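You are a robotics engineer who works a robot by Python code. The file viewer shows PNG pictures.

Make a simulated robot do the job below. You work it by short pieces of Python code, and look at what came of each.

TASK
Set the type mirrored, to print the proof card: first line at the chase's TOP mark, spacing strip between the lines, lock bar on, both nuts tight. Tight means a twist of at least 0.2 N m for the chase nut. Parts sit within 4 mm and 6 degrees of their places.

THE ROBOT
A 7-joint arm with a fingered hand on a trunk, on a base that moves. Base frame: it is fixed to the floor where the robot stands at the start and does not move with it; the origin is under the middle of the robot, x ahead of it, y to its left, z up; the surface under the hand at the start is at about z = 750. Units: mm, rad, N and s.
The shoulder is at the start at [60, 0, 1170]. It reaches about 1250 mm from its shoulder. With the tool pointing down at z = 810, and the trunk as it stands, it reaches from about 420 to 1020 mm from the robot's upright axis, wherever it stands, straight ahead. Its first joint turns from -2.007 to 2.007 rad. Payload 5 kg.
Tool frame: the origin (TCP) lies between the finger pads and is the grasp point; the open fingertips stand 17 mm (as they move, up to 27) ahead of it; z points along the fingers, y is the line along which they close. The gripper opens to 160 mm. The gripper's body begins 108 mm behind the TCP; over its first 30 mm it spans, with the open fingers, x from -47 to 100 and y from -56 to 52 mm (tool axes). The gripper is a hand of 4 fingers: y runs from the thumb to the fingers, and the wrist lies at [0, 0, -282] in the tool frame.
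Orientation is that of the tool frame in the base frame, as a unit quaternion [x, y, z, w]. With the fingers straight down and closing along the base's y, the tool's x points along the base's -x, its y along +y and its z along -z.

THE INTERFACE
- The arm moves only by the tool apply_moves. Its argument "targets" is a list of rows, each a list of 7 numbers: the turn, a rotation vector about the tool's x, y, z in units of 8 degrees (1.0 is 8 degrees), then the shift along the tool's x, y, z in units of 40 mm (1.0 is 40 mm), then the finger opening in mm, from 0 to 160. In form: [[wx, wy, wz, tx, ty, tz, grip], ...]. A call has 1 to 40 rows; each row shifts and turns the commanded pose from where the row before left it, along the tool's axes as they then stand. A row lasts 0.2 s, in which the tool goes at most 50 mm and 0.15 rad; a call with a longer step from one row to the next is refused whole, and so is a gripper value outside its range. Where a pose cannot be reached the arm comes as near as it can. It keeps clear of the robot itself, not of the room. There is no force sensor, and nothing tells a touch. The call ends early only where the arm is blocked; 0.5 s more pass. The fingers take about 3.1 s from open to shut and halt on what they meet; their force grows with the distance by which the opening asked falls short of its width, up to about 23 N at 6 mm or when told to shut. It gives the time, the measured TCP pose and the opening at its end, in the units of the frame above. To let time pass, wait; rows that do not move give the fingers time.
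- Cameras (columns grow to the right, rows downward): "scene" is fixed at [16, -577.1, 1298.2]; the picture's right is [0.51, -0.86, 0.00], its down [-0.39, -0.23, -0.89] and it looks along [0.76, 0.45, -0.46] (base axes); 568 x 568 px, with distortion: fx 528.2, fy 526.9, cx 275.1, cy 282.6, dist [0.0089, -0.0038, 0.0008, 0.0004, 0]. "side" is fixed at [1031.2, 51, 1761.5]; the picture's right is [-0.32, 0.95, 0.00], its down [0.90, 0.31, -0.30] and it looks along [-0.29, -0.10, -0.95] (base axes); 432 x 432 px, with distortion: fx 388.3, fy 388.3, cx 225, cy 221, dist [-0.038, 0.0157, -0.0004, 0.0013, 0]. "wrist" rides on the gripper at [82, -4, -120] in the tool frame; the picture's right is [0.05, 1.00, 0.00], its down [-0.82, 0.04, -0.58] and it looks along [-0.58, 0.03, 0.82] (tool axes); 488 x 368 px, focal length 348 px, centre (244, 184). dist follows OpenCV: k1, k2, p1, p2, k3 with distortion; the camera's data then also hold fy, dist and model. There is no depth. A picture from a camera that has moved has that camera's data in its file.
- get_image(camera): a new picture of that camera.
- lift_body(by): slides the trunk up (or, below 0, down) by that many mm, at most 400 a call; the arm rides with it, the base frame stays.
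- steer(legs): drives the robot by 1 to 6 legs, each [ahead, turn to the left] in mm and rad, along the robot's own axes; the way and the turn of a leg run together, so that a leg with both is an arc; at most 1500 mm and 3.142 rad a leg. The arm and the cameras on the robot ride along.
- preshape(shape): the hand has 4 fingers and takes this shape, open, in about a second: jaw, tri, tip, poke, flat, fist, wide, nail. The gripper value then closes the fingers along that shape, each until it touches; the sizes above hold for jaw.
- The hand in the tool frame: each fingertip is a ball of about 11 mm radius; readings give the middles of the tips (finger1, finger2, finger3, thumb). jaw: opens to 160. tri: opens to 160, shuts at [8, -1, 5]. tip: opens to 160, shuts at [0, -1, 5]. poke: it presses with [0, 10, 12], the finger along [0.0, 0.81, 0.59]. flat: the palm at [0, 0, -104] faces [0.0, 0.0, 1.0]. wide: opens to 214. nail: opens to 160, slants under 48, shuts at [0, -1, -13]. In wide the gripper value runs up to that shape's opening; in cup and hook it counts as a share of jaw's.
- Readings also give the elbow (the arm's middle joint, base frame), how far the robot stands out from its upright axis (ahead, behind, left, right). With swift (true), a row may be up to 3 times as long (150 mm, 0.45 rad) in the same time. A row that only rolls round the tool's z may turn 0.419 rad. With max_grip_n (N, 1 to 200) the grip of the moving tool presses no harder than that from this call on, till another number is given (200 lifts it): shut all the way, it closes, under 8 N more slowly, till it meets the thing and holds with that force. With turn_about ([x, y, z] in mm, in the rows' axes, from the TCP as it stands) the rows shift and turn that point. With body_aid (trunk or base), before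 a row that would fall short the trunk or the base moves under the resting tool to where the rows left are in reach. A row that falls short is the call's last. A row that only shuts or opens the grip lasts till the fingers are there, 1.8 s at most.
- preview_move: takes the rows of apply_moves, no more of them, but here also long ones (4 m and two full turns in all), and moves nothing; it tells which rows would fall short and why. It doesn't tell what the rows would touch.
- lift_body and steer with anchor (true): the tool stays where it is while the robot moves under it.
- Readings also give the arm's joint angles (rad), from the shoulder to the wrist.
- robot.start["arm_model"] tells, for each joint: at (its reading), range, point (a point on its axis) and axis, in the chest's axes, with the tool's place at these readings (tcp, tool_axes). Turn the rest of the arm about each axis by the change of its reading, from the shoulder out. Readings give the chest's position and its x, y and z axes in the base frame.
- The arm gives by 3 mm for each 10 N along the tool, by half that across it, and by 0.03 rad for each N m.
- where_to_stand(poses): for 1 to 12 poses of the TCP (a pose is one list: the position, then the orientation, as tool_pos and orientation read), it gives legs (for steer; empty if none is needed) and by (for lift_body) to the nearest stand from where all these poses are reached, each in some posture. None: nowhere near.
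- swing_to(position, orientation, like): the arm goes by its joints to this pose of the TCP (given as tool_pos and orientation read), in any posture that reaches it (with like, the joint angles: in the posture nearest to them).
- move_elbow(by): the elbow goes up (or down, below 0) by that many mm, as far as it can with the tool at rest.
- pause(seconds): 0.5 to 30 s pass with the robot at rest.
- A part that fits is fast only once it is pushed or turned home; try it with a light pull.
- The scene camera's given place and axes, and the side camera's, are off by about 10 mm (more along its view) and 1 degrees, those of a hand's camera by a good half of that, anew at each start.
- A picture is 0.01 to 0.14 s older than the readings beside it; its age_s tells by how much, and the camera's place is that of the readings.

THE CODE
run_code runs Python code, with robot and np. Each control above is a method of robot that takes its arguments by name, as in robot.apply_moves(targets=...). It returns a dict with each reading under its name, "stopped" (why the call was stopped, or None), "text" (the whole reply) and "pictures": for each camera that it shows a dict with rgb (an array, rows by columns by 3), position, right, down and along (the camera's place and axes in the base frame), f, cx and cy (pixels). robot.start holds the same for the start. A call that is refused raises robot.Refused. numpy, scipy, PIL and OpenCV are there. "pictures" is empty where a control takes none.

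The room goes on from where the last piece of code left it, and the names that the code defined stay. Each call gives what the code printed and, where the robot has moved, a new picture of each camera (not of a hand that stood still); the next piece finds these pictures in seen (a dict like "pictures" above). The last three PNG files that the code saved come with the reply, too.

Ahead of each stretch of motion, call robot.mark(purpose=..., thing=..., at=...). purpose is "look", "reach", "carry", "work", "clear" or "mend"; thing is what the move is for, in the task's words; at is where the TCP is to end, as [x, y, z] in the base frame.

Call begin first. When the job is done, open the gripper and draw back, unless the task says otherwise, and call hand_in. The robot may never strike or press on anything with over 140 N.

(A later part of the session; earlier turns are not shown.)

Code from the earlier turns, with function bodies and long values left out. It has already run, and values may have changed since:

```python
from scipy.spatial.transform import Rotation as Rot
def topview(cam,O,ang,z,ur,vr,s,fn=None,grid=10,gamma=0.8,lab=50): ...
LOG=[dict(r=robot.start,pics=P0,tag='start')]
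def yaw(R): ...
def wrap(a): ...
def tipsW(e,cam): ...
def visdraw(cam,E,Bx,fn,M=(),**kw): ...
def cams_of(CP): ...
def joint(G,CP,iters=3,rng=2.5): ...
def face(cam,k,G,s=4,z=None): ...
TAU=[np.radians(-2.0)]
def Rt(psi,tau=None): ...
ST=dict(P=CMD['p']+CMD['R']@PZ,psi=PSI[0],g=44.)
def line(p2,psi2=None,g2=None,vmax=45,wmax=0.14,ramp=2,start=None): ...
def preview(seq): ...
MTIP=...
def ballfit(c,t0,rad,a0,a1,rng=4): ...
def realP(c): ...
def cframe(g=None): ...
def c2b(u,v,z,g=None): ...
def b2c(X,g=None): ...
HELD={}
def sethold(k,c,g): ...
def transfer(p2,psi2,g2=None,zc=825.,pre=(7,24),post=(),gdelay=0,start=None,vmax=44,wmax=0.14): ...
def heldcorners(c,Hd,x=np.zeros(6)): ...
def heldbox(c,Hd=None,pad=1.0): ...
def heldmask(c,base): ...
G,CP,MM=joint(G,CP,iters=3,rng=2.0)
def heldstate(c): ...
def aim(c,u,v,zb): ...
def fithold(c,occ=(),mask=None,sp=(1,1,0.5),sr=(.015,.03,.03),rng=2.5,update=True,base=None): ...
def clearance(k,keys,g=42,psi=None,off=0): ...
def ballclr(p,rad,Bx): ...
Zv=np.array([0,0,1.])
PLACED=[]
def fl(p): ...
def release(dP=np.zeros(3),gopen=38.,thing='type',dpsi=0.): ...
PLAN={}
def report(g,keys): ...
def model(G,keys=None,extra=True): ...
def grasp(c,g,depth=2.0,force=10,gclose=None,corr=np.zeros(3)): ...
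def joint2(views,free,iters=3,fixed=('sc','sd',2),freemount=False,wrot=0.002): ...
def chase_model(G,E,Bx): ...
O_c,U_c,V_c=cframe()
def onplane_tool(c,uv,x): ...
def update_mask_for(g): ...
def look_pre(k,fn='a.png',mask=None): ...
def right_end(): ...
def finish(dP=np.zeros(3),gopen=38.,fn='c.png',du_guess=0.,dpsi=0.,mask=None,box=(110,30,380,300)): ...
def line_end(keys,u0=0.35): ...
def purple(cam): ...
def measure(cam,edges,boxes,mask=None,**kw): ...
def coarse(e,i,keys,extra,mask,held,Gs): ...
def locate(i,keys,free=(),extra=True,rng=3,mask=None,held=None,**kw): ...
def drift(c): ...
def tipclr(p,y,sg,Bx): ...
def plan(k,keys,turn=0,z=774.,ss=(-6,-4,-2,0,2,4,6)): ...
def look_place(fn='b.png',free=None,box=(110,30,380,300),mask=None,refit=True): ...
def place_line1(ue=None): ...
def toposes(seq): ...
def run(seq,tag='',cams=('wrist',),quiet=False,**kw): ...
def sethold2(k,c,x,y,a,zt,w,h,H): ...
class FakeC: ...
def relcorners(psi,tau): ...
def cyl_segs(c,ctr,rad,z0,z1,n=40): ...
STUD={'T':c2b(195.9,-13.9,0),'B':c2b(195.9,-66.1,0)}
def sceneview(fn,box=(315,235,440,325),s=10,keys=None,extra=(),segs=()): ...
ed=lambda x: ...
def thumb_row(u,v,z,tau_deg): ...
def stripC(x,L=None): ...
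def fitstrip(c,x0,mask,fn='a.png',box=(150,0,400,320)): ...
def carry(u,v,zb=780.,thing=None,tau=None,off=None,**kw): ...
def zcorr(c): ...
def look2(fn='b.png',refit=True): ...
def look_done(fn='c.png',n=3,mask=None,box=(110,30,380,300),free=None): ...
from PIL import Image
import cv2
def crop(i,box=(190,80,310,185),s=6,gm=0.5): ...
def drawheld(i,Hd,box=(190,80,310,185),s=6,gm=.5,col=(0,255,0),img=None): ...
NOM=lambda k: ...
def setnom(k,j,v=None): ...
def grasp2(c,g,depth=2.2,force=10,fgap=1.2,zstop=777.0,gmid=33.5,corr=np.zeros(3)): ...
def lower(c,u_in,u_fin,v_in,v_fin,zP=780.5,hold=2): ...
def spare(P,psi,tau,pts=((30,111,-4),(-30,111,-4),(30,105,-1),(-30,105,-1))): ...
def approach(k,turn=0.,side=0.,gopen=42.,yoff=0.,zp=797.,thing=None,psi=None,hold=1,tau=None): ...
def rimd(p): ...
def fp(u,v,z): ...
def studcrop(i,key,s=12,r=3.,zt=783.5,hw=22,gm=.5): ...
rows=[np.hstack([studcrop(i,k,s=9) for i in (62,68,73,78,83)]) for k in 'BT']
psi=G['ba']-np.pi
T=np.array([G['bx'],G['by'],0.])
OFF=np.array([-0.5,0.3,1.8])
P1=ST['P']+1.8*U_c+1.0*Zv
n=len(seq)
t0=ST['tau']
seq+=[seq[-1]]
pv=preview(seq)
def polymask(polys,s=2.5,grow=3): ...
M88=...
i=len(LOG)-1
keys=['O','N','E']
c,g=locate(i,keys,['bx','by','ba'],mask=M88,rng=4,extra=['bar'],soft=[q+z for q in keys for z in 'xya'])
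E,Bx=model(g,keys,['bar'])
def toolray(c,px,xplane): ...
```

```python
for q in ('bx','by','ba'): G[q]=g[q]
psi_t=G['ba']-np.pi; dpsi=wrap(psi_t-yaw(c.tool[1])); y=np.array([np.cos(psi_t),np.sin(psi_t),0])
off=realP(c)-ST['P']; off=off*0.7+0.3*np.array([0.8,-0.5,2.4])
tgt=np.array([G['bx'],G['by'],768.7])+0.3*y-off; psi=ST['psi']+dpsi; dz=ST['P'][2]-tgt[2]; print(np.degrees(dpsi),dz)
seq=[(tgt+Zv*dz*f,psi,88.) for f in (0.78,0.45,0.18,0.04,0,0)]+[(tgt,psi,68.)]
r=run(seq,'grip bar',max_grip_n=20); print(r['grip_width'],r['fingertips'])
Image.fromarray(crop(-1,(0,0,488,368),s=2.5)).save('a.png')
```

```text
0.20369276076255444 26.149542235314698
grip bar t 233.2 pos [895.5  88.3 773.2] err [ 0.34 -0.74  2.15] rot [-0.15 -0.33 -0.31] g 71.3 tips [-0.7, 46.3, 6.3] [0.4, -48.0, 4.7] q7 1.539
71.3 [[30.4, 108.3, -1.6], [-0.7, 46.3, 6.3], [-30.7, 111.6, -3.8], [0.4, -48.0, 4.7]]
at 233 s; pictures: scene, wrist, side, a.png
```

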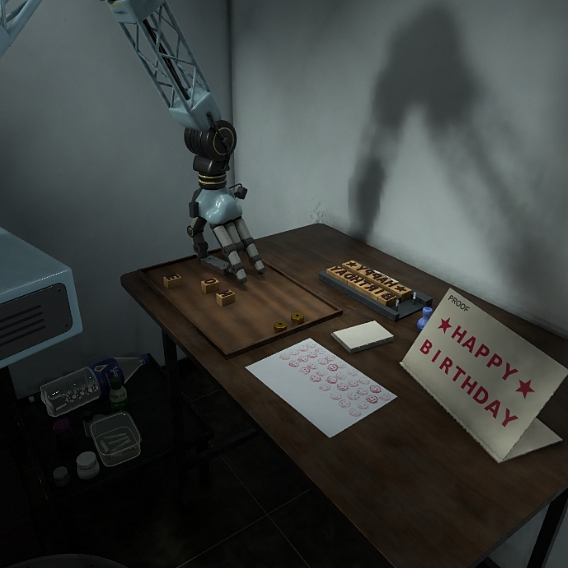

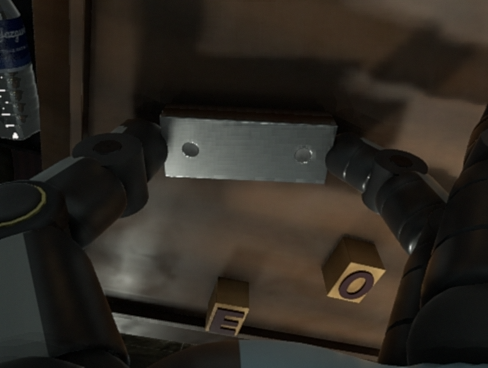

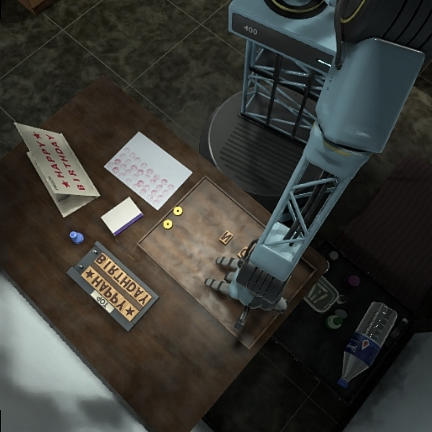

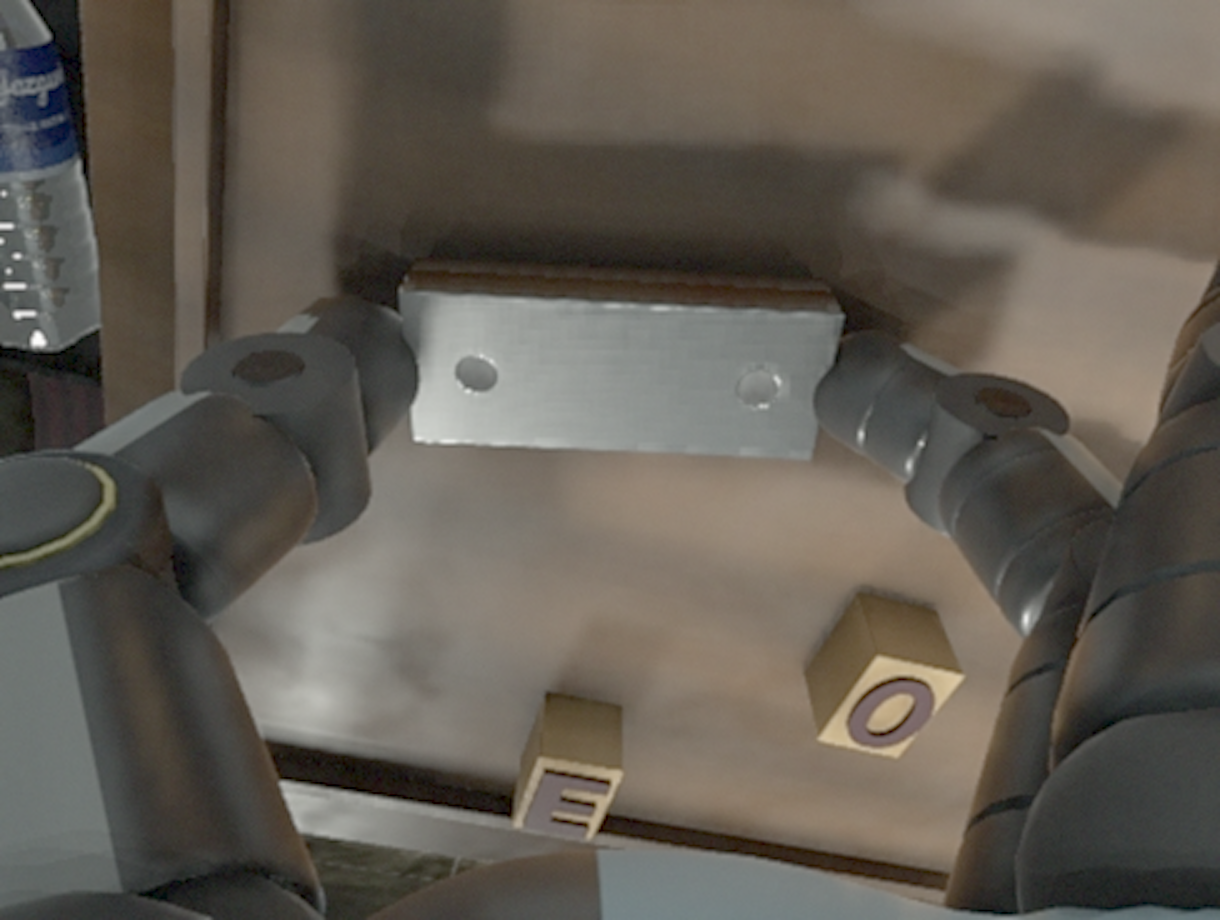

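```python
M76=polymask([[(0,452),(75,452),(180,385),(280,325),(335,293),(400,315),(420,375),(372,450),(368,515),(215,615),(322,885),(325,920),(0,920)],
 [(812,400),(840,340),(880,328),(965,372),(1035,385),(1070,425),(1120,495),(1165,380),(1220,250),(1220,920),(945,920),(990,760),(1020,635),(940,535),(903,485),(830,435)],
 [(320,920),(450,865),(600,845),(750,855),(960,900),(960,920)]])
i=len(LOG)-1
c,g=locate(i,keys,['bx','by','ba'],mask=M76,rng=4,extra=['bar'],soft=[q+z for q in keys for z in 'xya'])
print([round(float(g[q]-G[q]),2) for q in('bx','by')],np.degrees(g['ba']-G['ba']),'pinch',realP(c), 'tips z',np.array(tipsW(LOG[i],c))[:,2])
E,Bx=model(g,keys,['bar']); visdraw(c,E,Bx,'a.png',LOG[i]['M'],gamma=0.5,s=4,box=(130,70,370,220))
# bar frame: x across (width), y along
sethold2('bar',c,g['bx'],g['by'],g['ba']-np.pi-np.pi/2,G['bz'],G['bW'],G['bL'],G['bz']-G['zf'])
print(np.degrees(Rot.from_matrix(HELD['R']@np.diag([-1,1,-1])).as_rotvec()))
```

```text
loc 91 n 107 med 0.34 d [2.57 0.3  1.83] [ 0.14  0.01 -0.04] | P-cmd [ 2.73 -0.35  4.17] rot [ 0.06 -0.19 -0.26]
[0.43, 0.72] -0.03026937571567345 pinch [897.9   88.69 770.22] tips z [776.74 768.84 778.75 770.59]
in hand [-0.93 -0.27  5.5 ]
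[-0.09 -0.17 -0.06]
at 233 s; pictures: a.png
```

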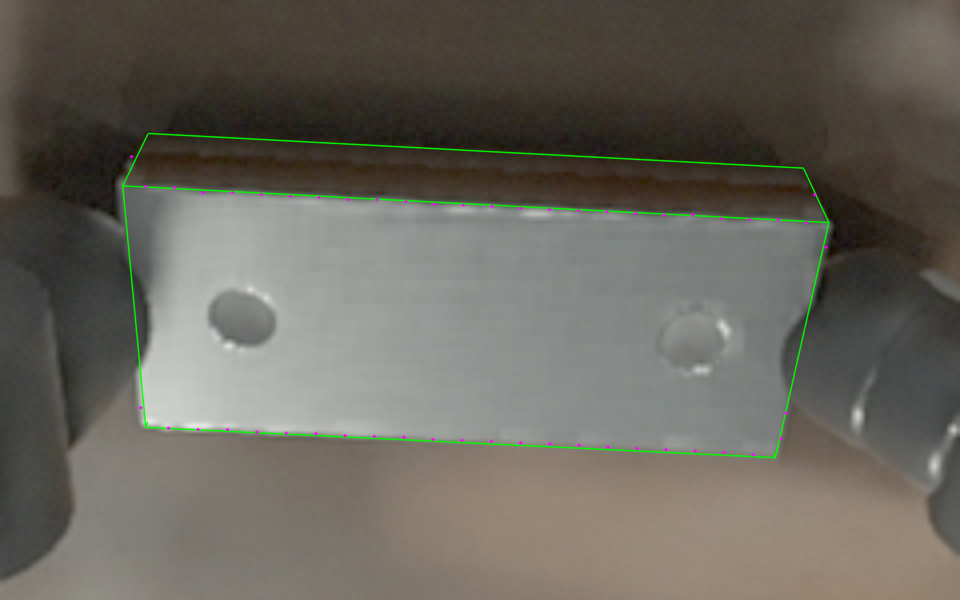

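```python
im=topview(c,(g['bx'],g['by']),g['ba'],G['bz'],(-46,46),(-22,22),12,grid=0,gamma=0.6).copy()
for sx in (-26,26): cv2.circle(im,(552+sx*12,264),43,(0,255,0),1); cv2.circle(im,(552+sx*12,264),1,(255,0,0),-1)
cv2.rectangle(im,(552-470,264-193),(552+470,264+193),(0,255,0),1)
c90=LOG[90]['cam']; g90=LOG[90]['G']
im2=topview(c90,(G['bx'],G['by']),G['ba'],G['bz'],(-46,46),(-22,22),12,grid=0,gamma=0.6).copy()
for sx in (-26,26): cv2.circle(im2,(552+sx*12,264),43,(0,255,0),1); cv2.circle(im2,(552+sx*12,264),1,(255,0,0),-1)
cv2.rectangle(im2,(552-470,264-193),(552+470,264+193),(0,255,0),1)
Image.fromarray(np.vstack([im,im2])).save('d.png')
```

```text
at 233 s; pictures: d.png
```

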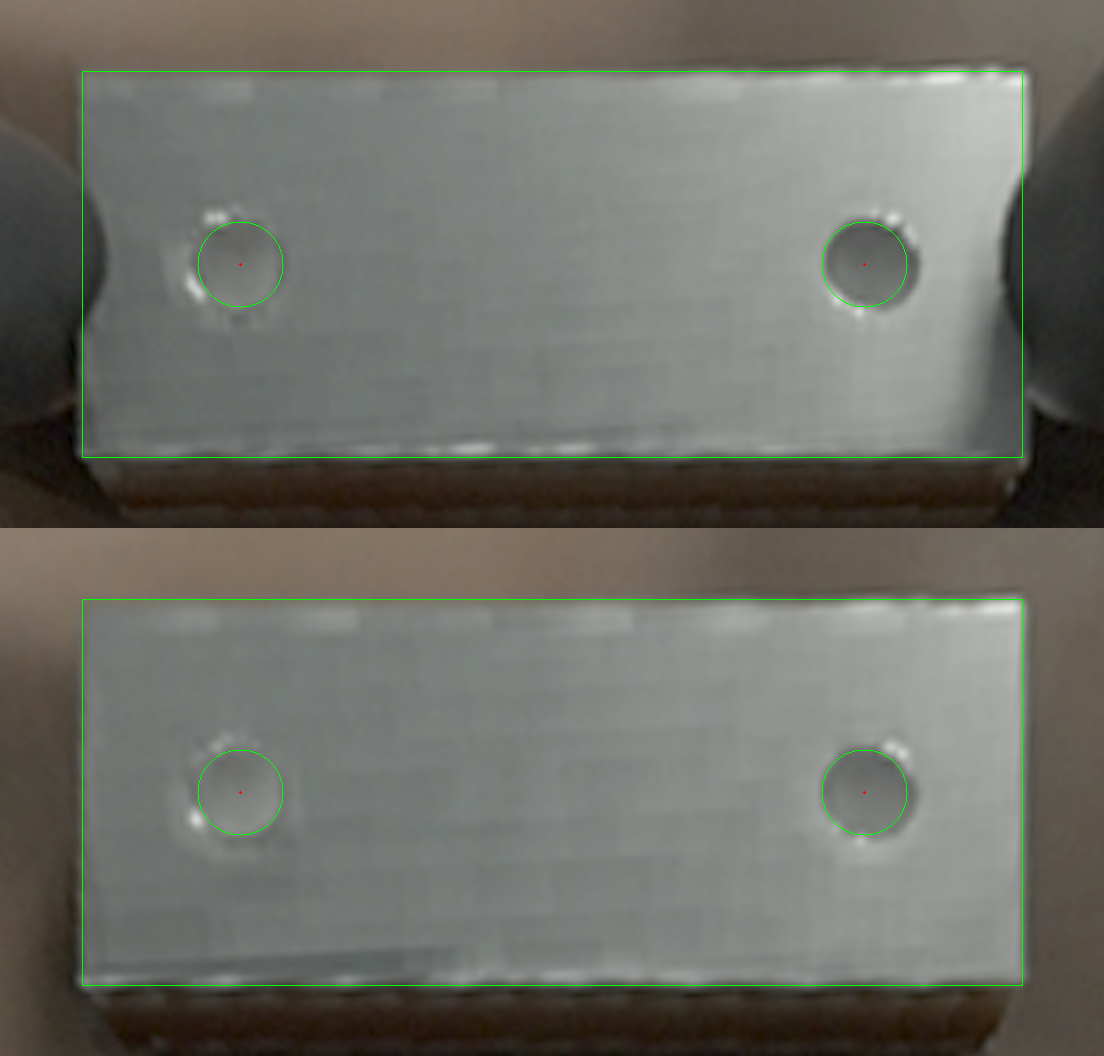

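```python
HELD['t']=np.array([-0.03,-0.5,4.13]); HELD['0']=dict(HELD); PLAN.update(k='bar',turn=0.)
OFFC=np.array([-0.5,-1.7,1.8])
r=carry(195.9,-39.95,zb=788.,thing='lock bar',vmax=38,zc=828,pre=(5,16,32)); print(r['grip_width'],r['fingertips'],r['joint angles'])
Image.fromarray(crop(-1,(0,0,488,368),s=2.5)).save('a.png')
```

```text
hover bar t 237.1 pos [ 944.8 -342.8  806.2] err [-2.18  1.3   1.17] rot [ 0.13 -0.19 -0.33] g 71.6 tips [-0.7, 46.3, 6.3] [0.4, -48.0, 4.7] q7 -0.031
71.6 [[30.4, 108.3, -1.6], [-0.7, 46.3, 6.3], [-29.4, 95.6, 4.4], [0.4, -48.0, 4.7]] [0.223, 0.99, 0.0, 1.435, 0.005, 0.716, -0.031]
at 237 s; pictures: scene, wrist, side, a.png
```

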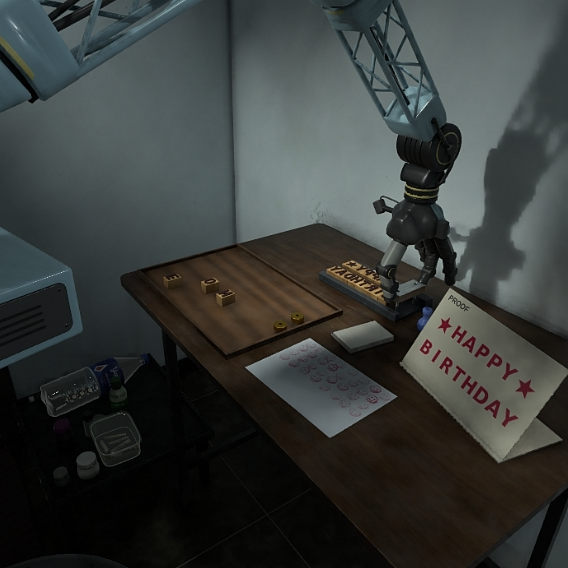

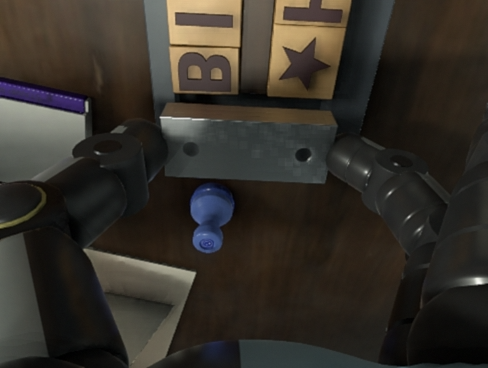

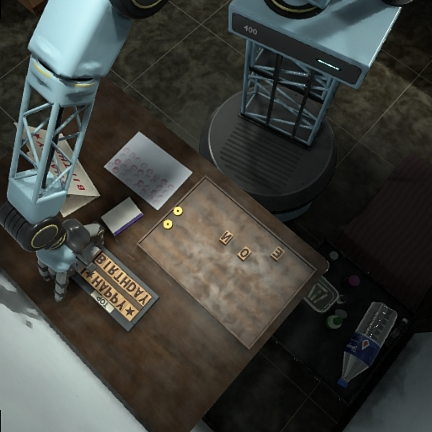

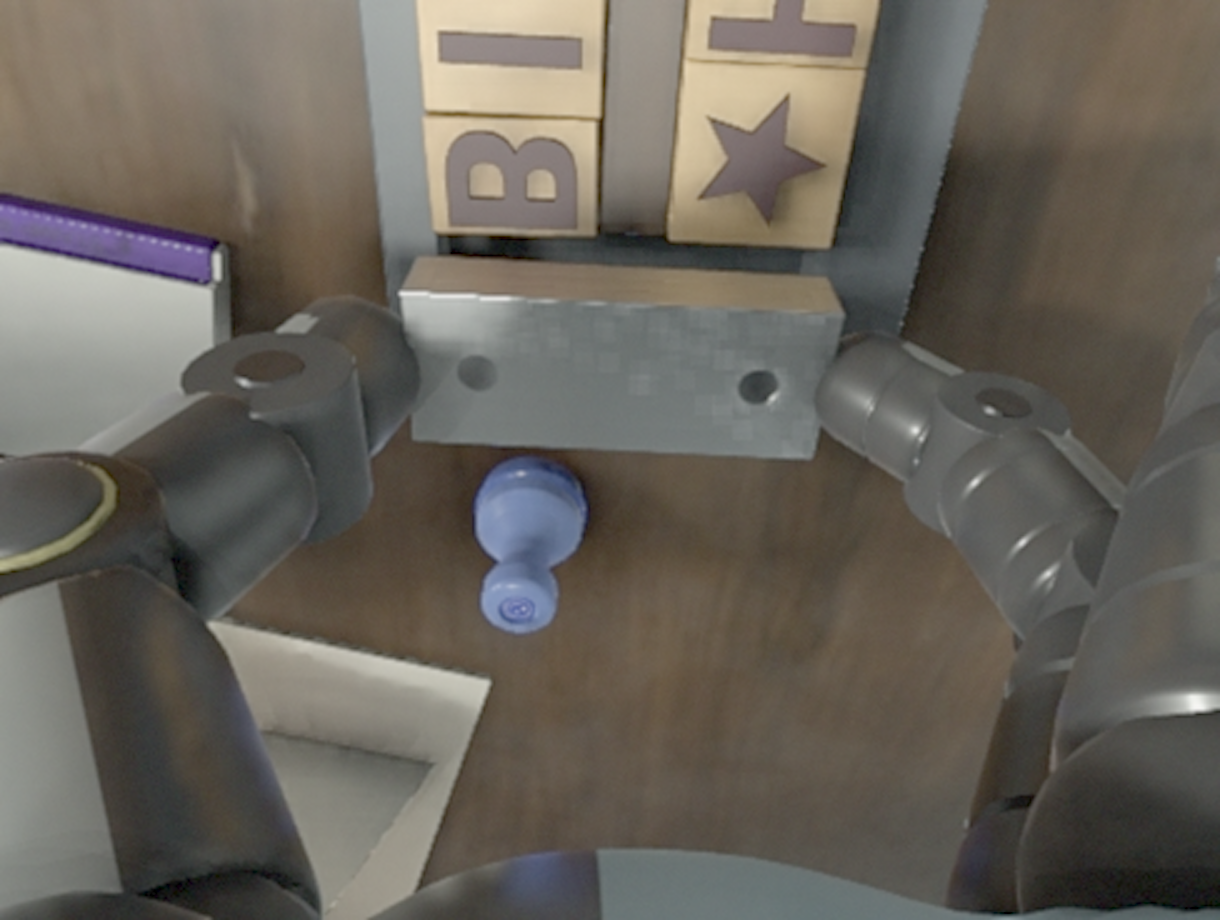

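```python
EXTRA=[]
def look_bar(fn='b.png',refit=False,mask=None):
    i=len(LOG)-1; mask=M76 if mask is None else mask
    c,g=locate(i,PLACED,[],soft=[k+q for k in ('I','B') for q in 'xya']+['sx','sy','sa'],extra=['strip'],mask=mask,held=heldbox,rng=4)
    E,Bx=model(g,PLACED,['strip']); Eh,Mh=fithold(c,Bx,mask=mask,update=refit,sr=(.005,.015,.01)); report(g,['I','B'])
    C=b2c(heldcorners(c,HELD)); top=C[:4].mean(0); bot=C[4:].mean(0); e=(C[3]-C[0]+C[2]-C[1]); e/=np.linalg.norm(e)
    print('  holes (bottom)',np.round(bot+26*e,2),np.round(bot-26*e,2),'lean',np.round(top-bot,2),'pinch z %.2f'%realP(c)[2])
    visdraw(c,E,Bx+heldbox(c,pad=0),fn,LOG[i]['M']+Mh,gamma=0.5,box=(120,0,410,220),s=4)
    im=np.array(Image.open(fn)); im=np.ascontiguousarray(im[...,:3]); 
    drawheld(i,HELD,box=(120,0,410,220),s=4,col=(255,0,0),img=im); th=np.linspace(0,2*np.pi,30)
    for s_ in (1,-1):
        h=top+26*s_*e; p=c.proj(np.array([c2b(h[0]+3.6*np.cos(t),h[1]+3.6*np.sin(t),h[2]) for t in th])); cv2.polylines(im,[np.round((p+0.5-[120,0])*4).astype(np.int32)],False,(255,0,0),1)
    Image.fromarray(im).save(fn)
    return c,g,bot,e
c,g,bot,e=look_bar()
```

```text
loc 92 n 136 med 0.22 d [-0.16 -0.19 -0.08] [ 0.92 -0.13  0.13] | P-cmd [-1.67 -0.42  1.6 ] rot [ 1.01 -0.26 -0.08]
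hold n 106 med 0.16 shift [-0.2   0.33  0.36] rot [0.32 1.88 0.18]
  I u 144.71 (133.67..155.75) v -62.89 yaw 1.04
  B u 166.59 (155.55..177.63) v -63.32 yaw 1.78
  holes (bottom) [194.94 -15.56 787.78] [194.87 -67.55 787.83] lean [ 0.22  0.01 14.7 ] pinch z 801.63
at 237 s; pictures: b.png
```

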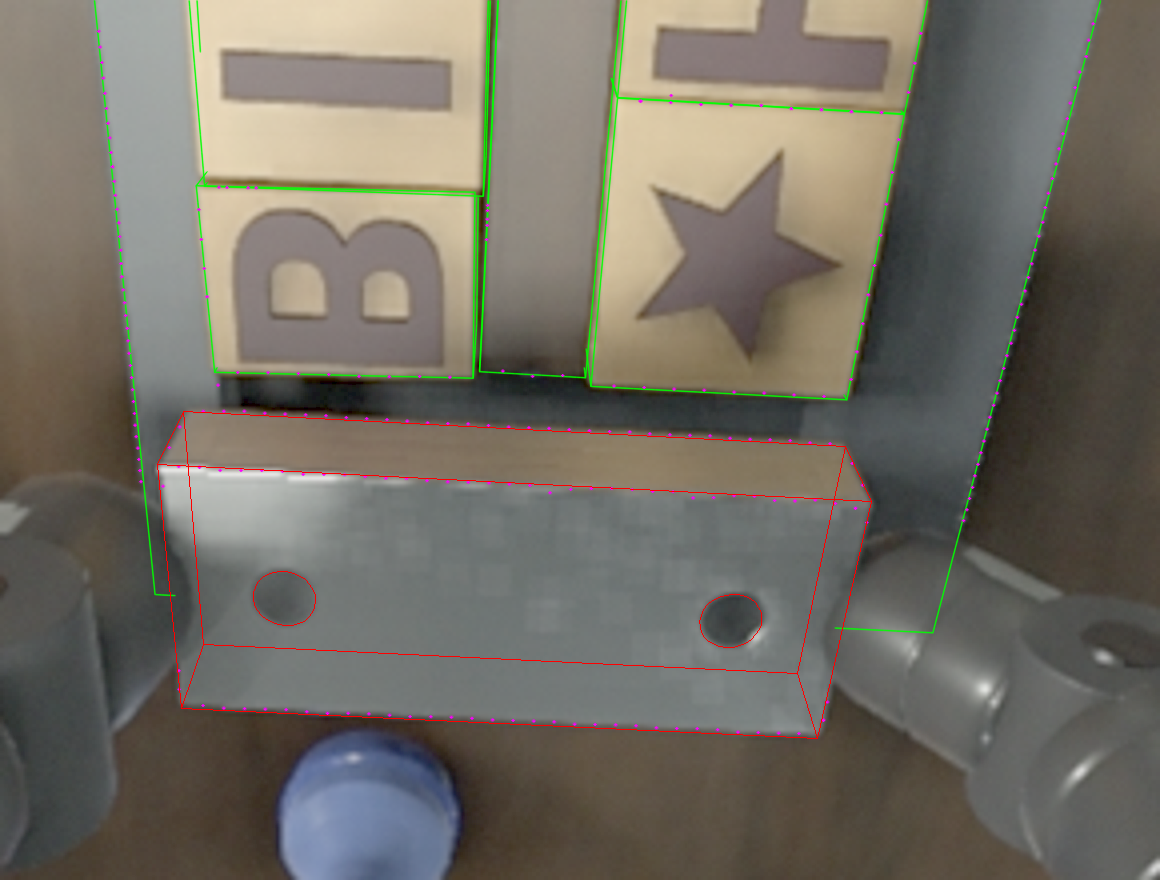

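```python
HELD['t']=HELD['t']+np.array([-0.05,0.12,0.1])
P=ST['P']+0.5*U_c+0.7*V_c-2.2*Zv
r=run([(P,ST['psi'],ST['g'])]*3,'low bar'); c,g,bot,e=look_bar()
```

```text
low bar t 237.8 pos [ 945.4 -344.4  803.8] err [-2.04  0.43  0.97] rot [-0.19 -0.13 -0.17] g 71.6 tips [-0.7, 46.3, 6.3] [0.4, -48.0, 4.7] q7 -0.03
loc 93 n 142 med 0.2 d [-0.44 -0.16 -0.4 ] [ 0.75 -0.22  0.15] | P-cmd [-1.97 -0.94  1.2 ] rot [ 0.63 -0.41  0.01]
hold n 106 med 0.14 shift [-0.14  0.2   0.27] rot [0.29 1.84 0.16]
  I u 144.79 (133.75..155.83) v -62.88 yaw 1.27
  B u 166.78 (155.74..177.82) v -63.31 yaw 1.70
  holes (bottom) [196.12 -14.75 785.21] [196.13 -66.75 785.  ] lean [ 0.15 -0.06 14.7 ] pinch z 799.03
at 238 s; pictures: scene, wrist, side, b.png
```

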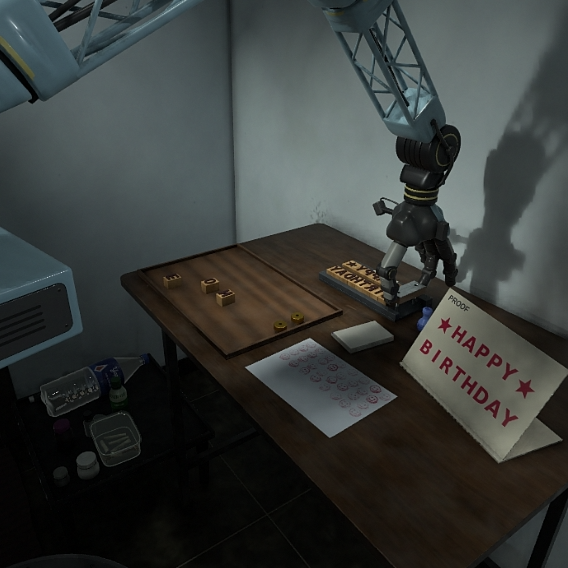

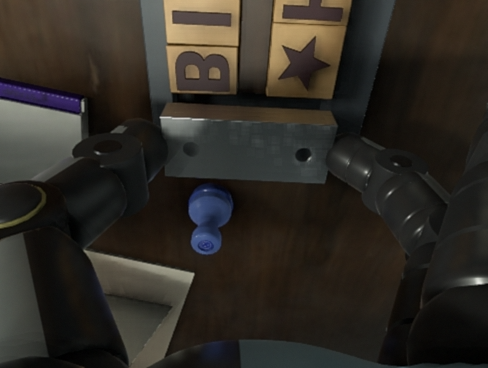

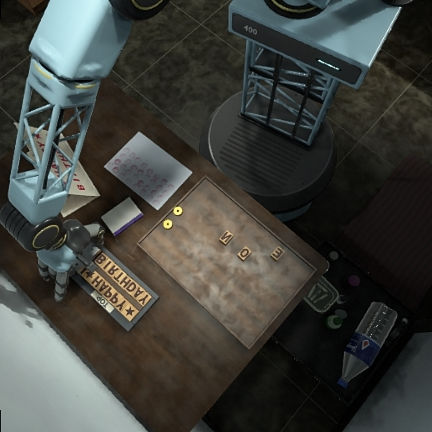

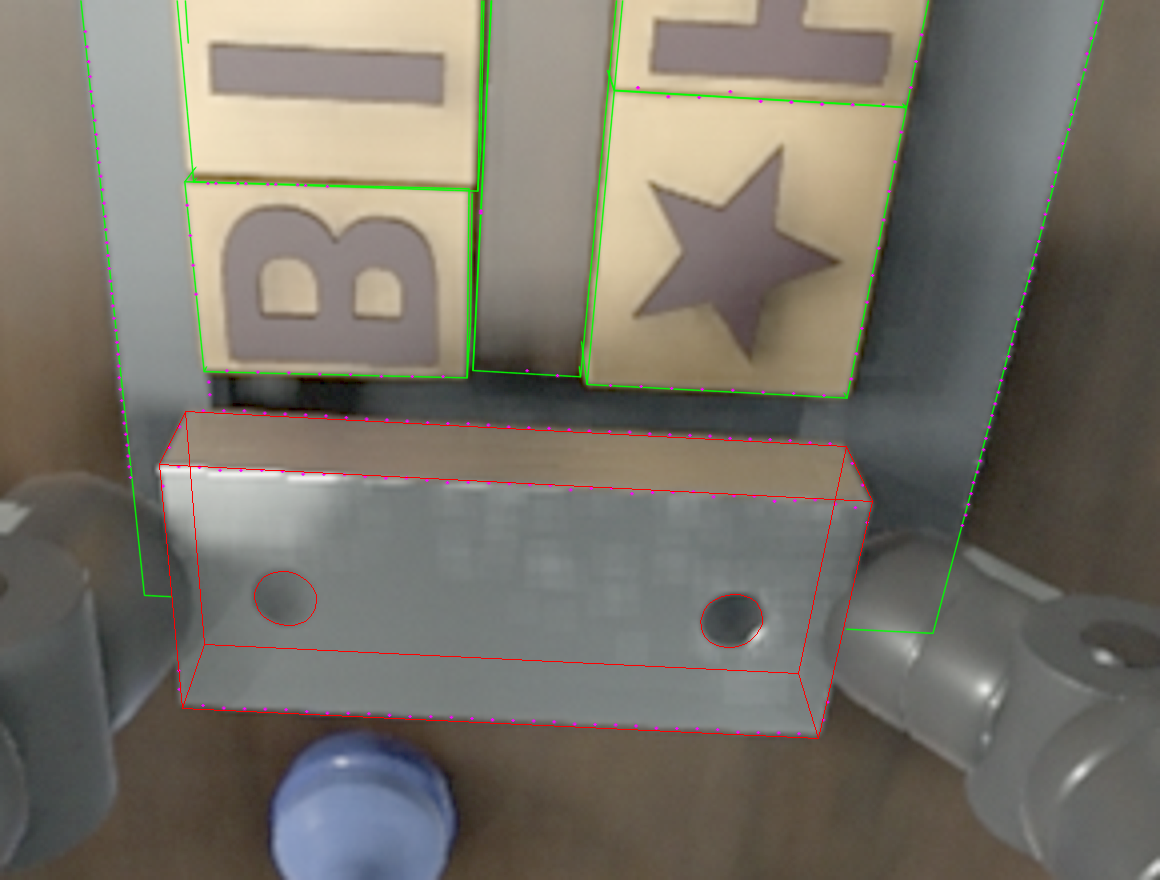

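```python
P1=ST['P']-0.2*U_c+0.8*V_c; P=P1-4.6*Zv; a=(ST['psi'],ST['g'])
r=run([(P1,)+a,(P1-1.0*Zv,)+a,(P1-2.8*Zv,)+a,(P,)+a,(P,)+a],'low bar'); c,g,bot,e=look_bar()
```

```text
low bar t 238.9 pos [ 948.3 -344.8  800.3] err [0.04 0.15 2.07] rot [-0.19 -0.13 -0.33] g 71.6 tips [-0.7, 46.3, 6.3] [0.4, -48.0, 4.7] q7 -0.028
loc 94 n 146 med 0.17 d [-0.76  0.47 -0.97] [ 0.49 -0.29  0.08] | P-cmd [-1.13 -0.53  0.94] rot [ 0.36 -0.41 -0.12]
hold n 106 med 0.13 shift [-0.17  0.15  0.35] rot [0.27 1.64 0.12]
  I u 144.57 (133.53..155.61) v -63.19 yaw 0.56
  B u 166.48 (155.44..177.52) v -63.33 yaw 1.61
  holes (bottom) [195.34 -13.3  780.39] [195.23 -65.3  780.09] lean [ 0.08 -0.09 14.7 ] pinch z 794.17
at 239 s; pictures: scene, wrist, side, b.png
```

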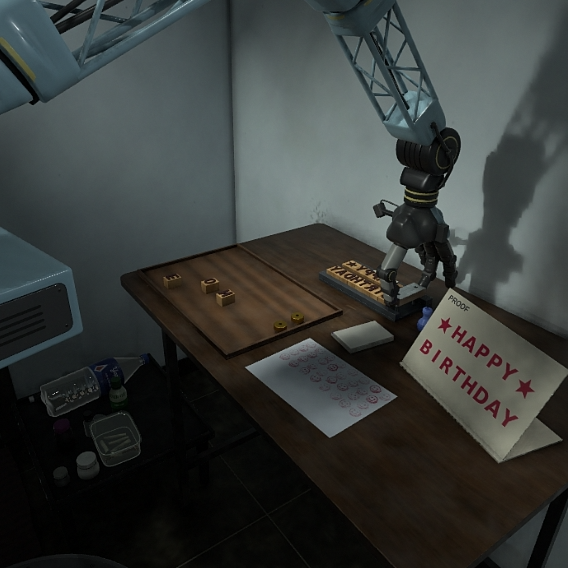

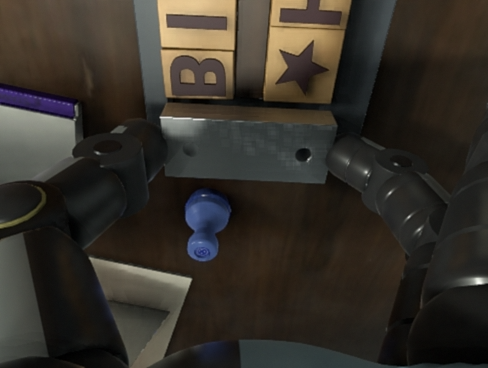

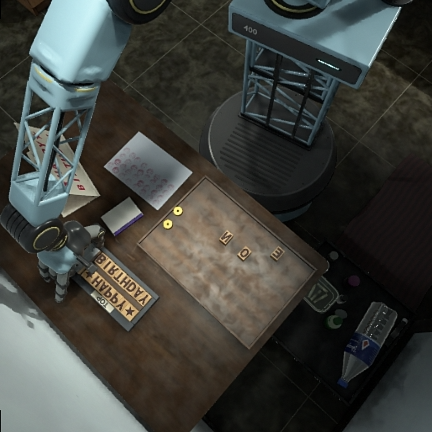

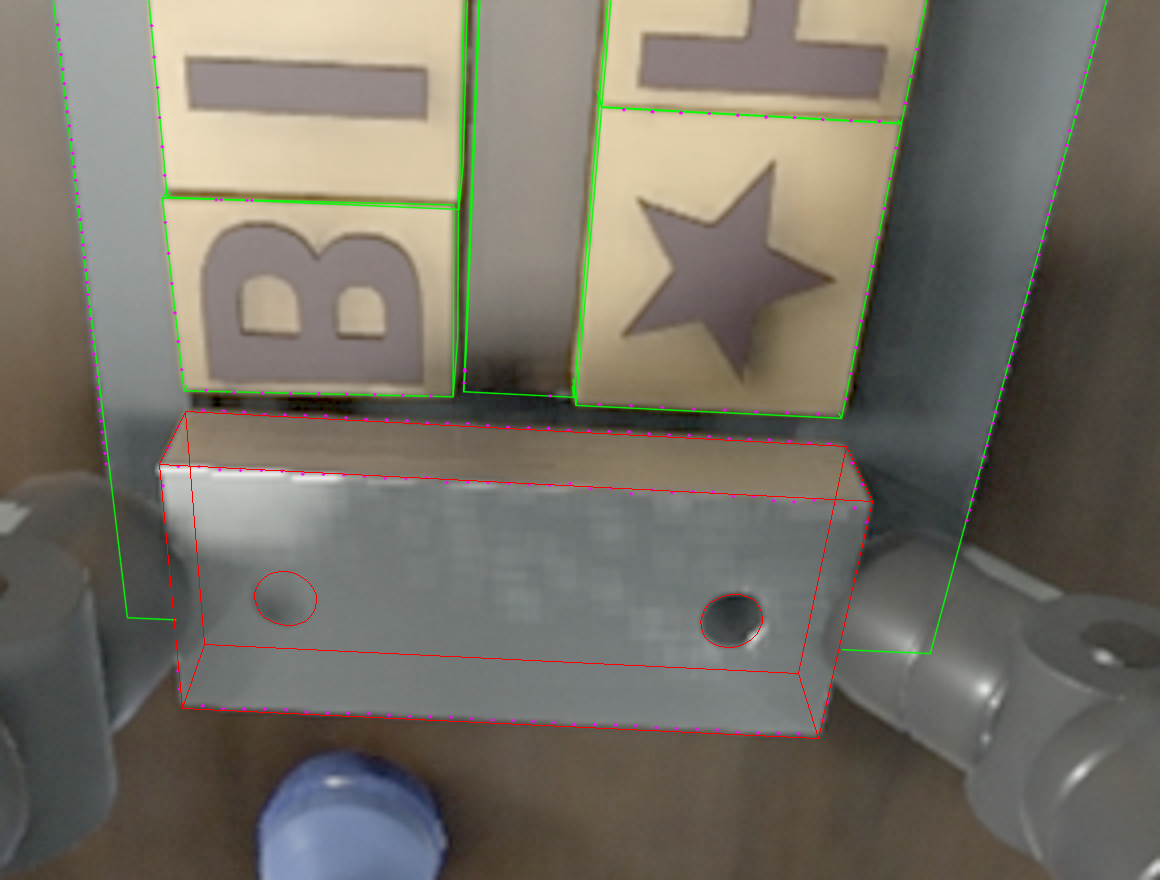

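```python
P1=ST['P']+0.55*U_c-0.55*V_c; a=(ST['psi'],ST['g'])
r=run([(P1-d*Zv,)+a for d in (1.0,4.0,8.0,11.3,12.6,12.6)],'low bar'); c,g,bot,e=look_bar(); print(b2c(np.array(tipsW(LOG[-1],c))))
```

```text
low bar t 240.3 pos [ 946.9 -345.8  789.1] err [-0.64 -0.55  3.47] rot [-0.19 -0.13 -0.17] g 71.6 tips [-0.7, 46.3, 6.3] [0.4, -48.0, 4.7] q7 -0.03
loc 95 n 175 med 0.2 d [-0.27 -0.23 -0.38] [ 0.74 -0.05  0.25] | P-cmd [-0.67 -1.39  2.28] rot [ 0.62 -0.19  0.12]
hold n 72 med 0.14 shift [0.   0.01 0.16] rot [-0.15  1.36 -0.31]
  I u 145.12 (134.08..156.16) v -63.19 yaw 0.86
  B u 166.83 (155.79..177.87) v -63.22 yaw 2.00
  holes (bottom) [196.36 -13.17 769.  ] [196.48 -65.17 768.97] lean [ 0.12 -0.01 14.7 ] pinch z 782.91
[[166.    69.47 789.74]
 [197.08   7.5  781.55]
 [225.74  56.84 783.08]
 [196.11 -86.8  783.27]]
at 240 s; pictures: scene, wrist, side, b.png
```

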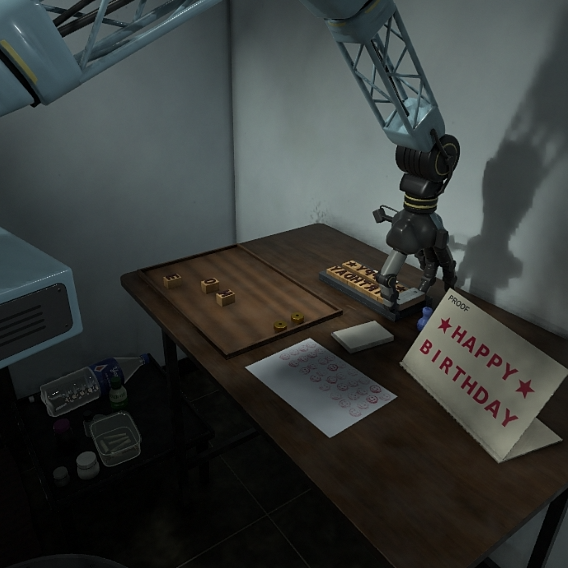

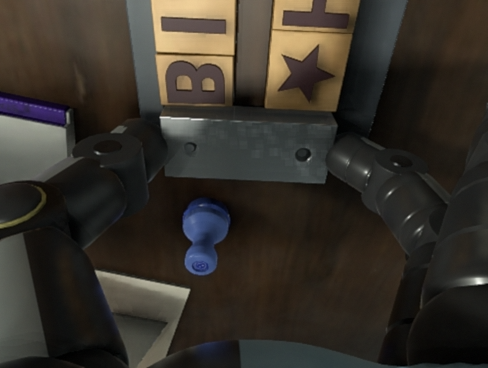

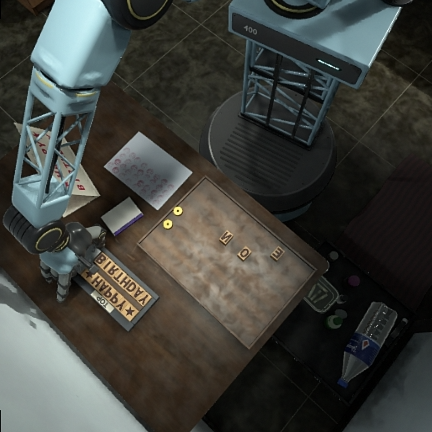

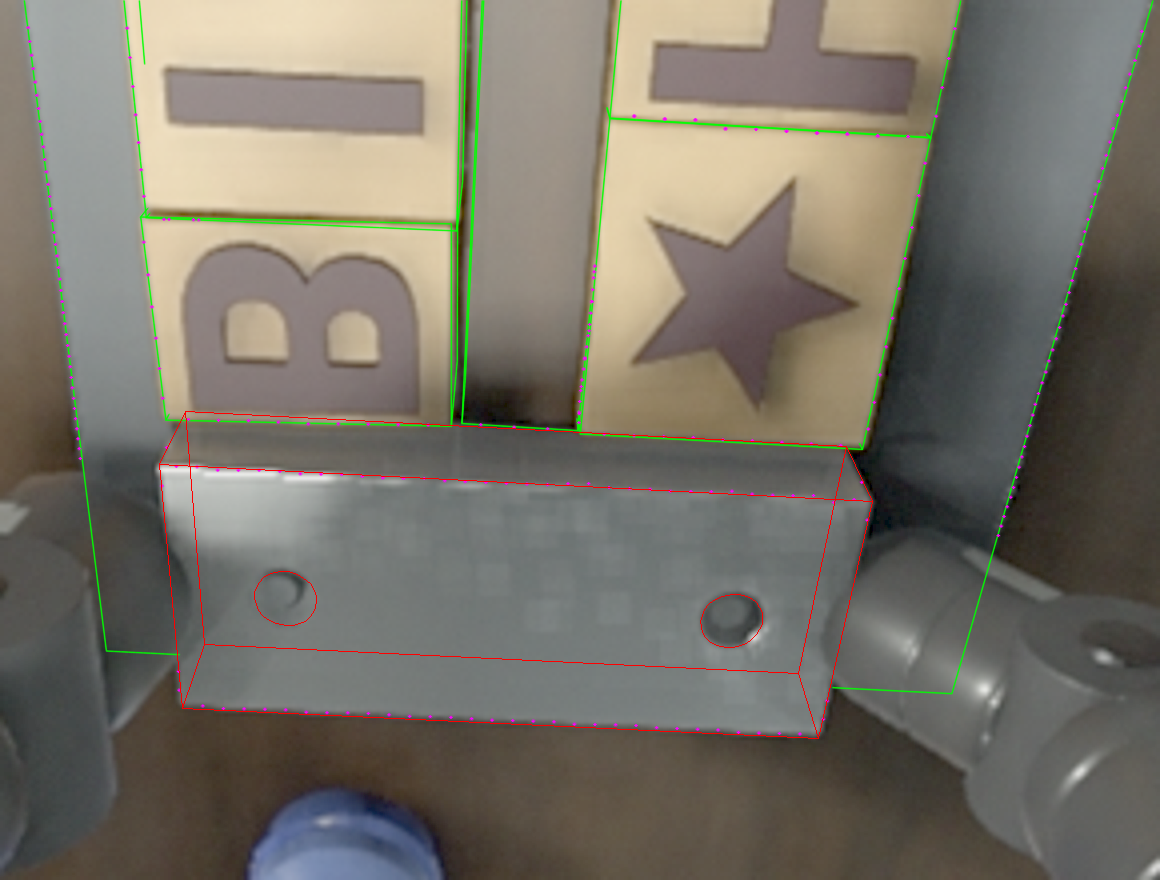

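```python
P=ST['P']-0.35*U_c-0.75*V_c-1.3*Zv; a=(ST['psi'],ST['g'])
r=run([(P,)+a,(P,)+a,(P,ST['psi'],86.)],'release bar'); HELD.clear()
G['bx'],G['by']=c2b(195.9,-39.95,0)[:2]; G['ba']=G['ca']+np.pi/2
i=len(LOG)-1
c,g=locate(i,PLACED,['bx','by','ba'],soft=[k+q for k in ('I','B') for q in 'xya'],extra=['strip','bar'],mask=M88,rng=3)
print(b2c(np.array([g['bx'],g['by'],0])),np.degrees(g['ba']-G['ba']),G['dzc']); report(g,['I','B'])
E,Bx=model(g,PLACED,['strip','bar']); visdraw(c,E,Bx,'b.png',LOG[i]['M'],gamma=0.5,box=(120,0,410,220),s=4)
```

```text
release bar t 242.3 pos [ 948.2 -346.2  786.4] err [ 1.22 -1.56  2.07] rot [-0.16 -0.38 -0.08] g 84.8 tips [0.4, 53.3, 6.7] [-0.1, -55.8, 3.6] q7 -0.03
loc 96 n 224 med 0.22 d [-0.54 -0.07 -0.07] [ 1.04  0.38 -0.04] | P-cmd [-0.39 -1.48  2.28] rot [ 0.88  0.13 -0.12]
[195.68 -39.19   0.  ] 0.24913451236388834 1.0250002078734224
  I u 144.46 (133.42..155.50) v -62.85 yaw 0.64
  B u 167.13 (156.09..178.17) v -62.96 yaw 1.46
at 242 s; pictures: scene, wrist, side, b.png
```

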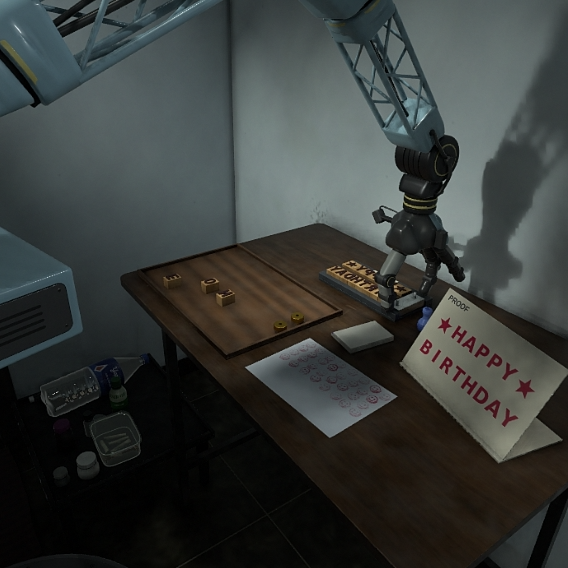

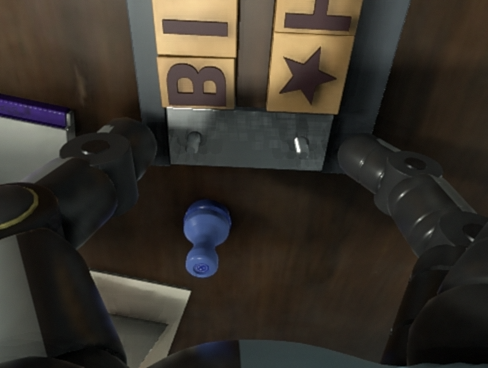

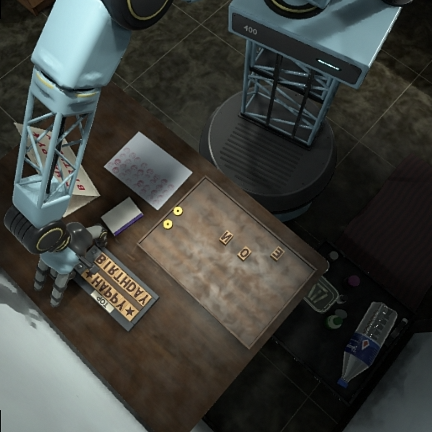

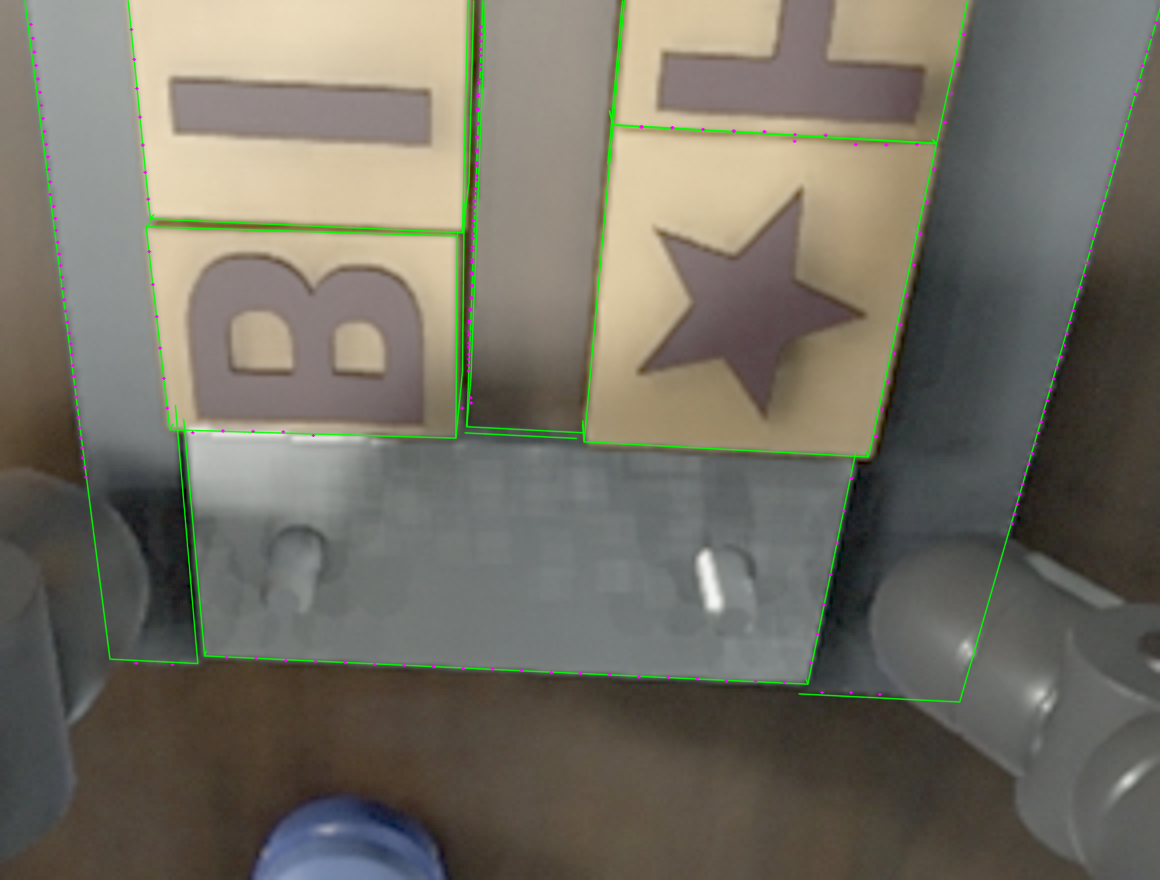

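```python
G['bx'],G['by'],G['ba']=g['bx'],g['by'],g['ba']
# which wrist pictures see the nuts?
NUT={'1':np.array([745.7,-169.3,768.6]),'2':np.array([789.4,-182.1,768.6])}
for i,e in enumerate(LOG):
    if 'cam' in e:
        c=e['cam']; out=[]
        for k,N in NUT.items():
            p=c.proj(N); d=(N-c.C)@c.R[:,2] if c.R.shape==(3,3) else 1
            if 10<p[0]<478 and 10<p[1]<358 and not MTIP[int(p[1]),int(p[0])]: out.append((k,np.round(p).tolist(),round(float(np.linalg.norm(N-c.C)))))
        if out: print(i,e['tag'],out)
```

```text
9 pre Y1 [('1', [29.0, 123.0], 216), ('2', [118.0, 131.0], 199)]
34 pre S1 [('1', [421.0, 122.0], 213), ('2', [468.0, 33.0], 204)]
35 grip S1 [('1', [440.0, 148.0], 193)]
39 pre strip [('1', [338.0, 66.0], 179)]
40 grip strip [('1', [349.0, 83.0], 156)]
49 hover Y2 [('2', [331.0, 326.0], 341)]
50 low Y2 [('2', [335.0, 340.0], 336)]
51 release [('2', [335.0, 338.0], 336)]
79 pre I [('2', [150.0, 284.0], 275)]
80 grip I [('2', [144.0, 320.0], 260)]
at 242 s; pictures: none, as the robot has not moved
```

```python
def nutcrop(i,N,s=8,hw=42,r=12.25,zb=755.,gm=.55,draw=True,R3=None):
    c=LOG[i]['cam']; m=c.proj(np.array([N[0],N[1],N[2]-5])); x0,y0=int(np.clip(m[0]-hw,0,488-2*hw)),int(np.clip(m[1]-hw,0,368-2*hw))
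    box=(x0,y0,x0+2*hw,y0+2*hw); im=crop(i,box,s,gm).copy(); th=np.linspace(0,2*np.pi,60)
    if draw:
      for z,rr,col in ((zb,r,(0,255,0)),(N[2],r,(0,255,0)),(N[2],3.,(255,0,0))):
        p=c.proj(np.c_[N[0]+rr*np.cos(th),N[1]+rr*np.sin(th),np.full(60,z)]); p=(p+0.5-box[:2])*s
        cv2.polylines(im,[np.round(p).astype(np.int32)],False,col,1)
    return im
r1=np.hstack([nutcrop(i,NUT['1'],s=5) for i in (9,39,40)]); r2=np.hstack([nutcrop(i,NUT['2'],s=5) for i in (9,79,80)])
Image.fromarray(np.vstack([r1,r2])).save('d.png')
Image.fromarray(crop(9,(0,0,488,368),s=2.5)).save('a.png')
Image.fromarray(nutcrop(40,NUT['1'],s=12,draw=False)).save('b.png')
```

```text
at 242 s; pictures: d.png, a.png, b.png
```

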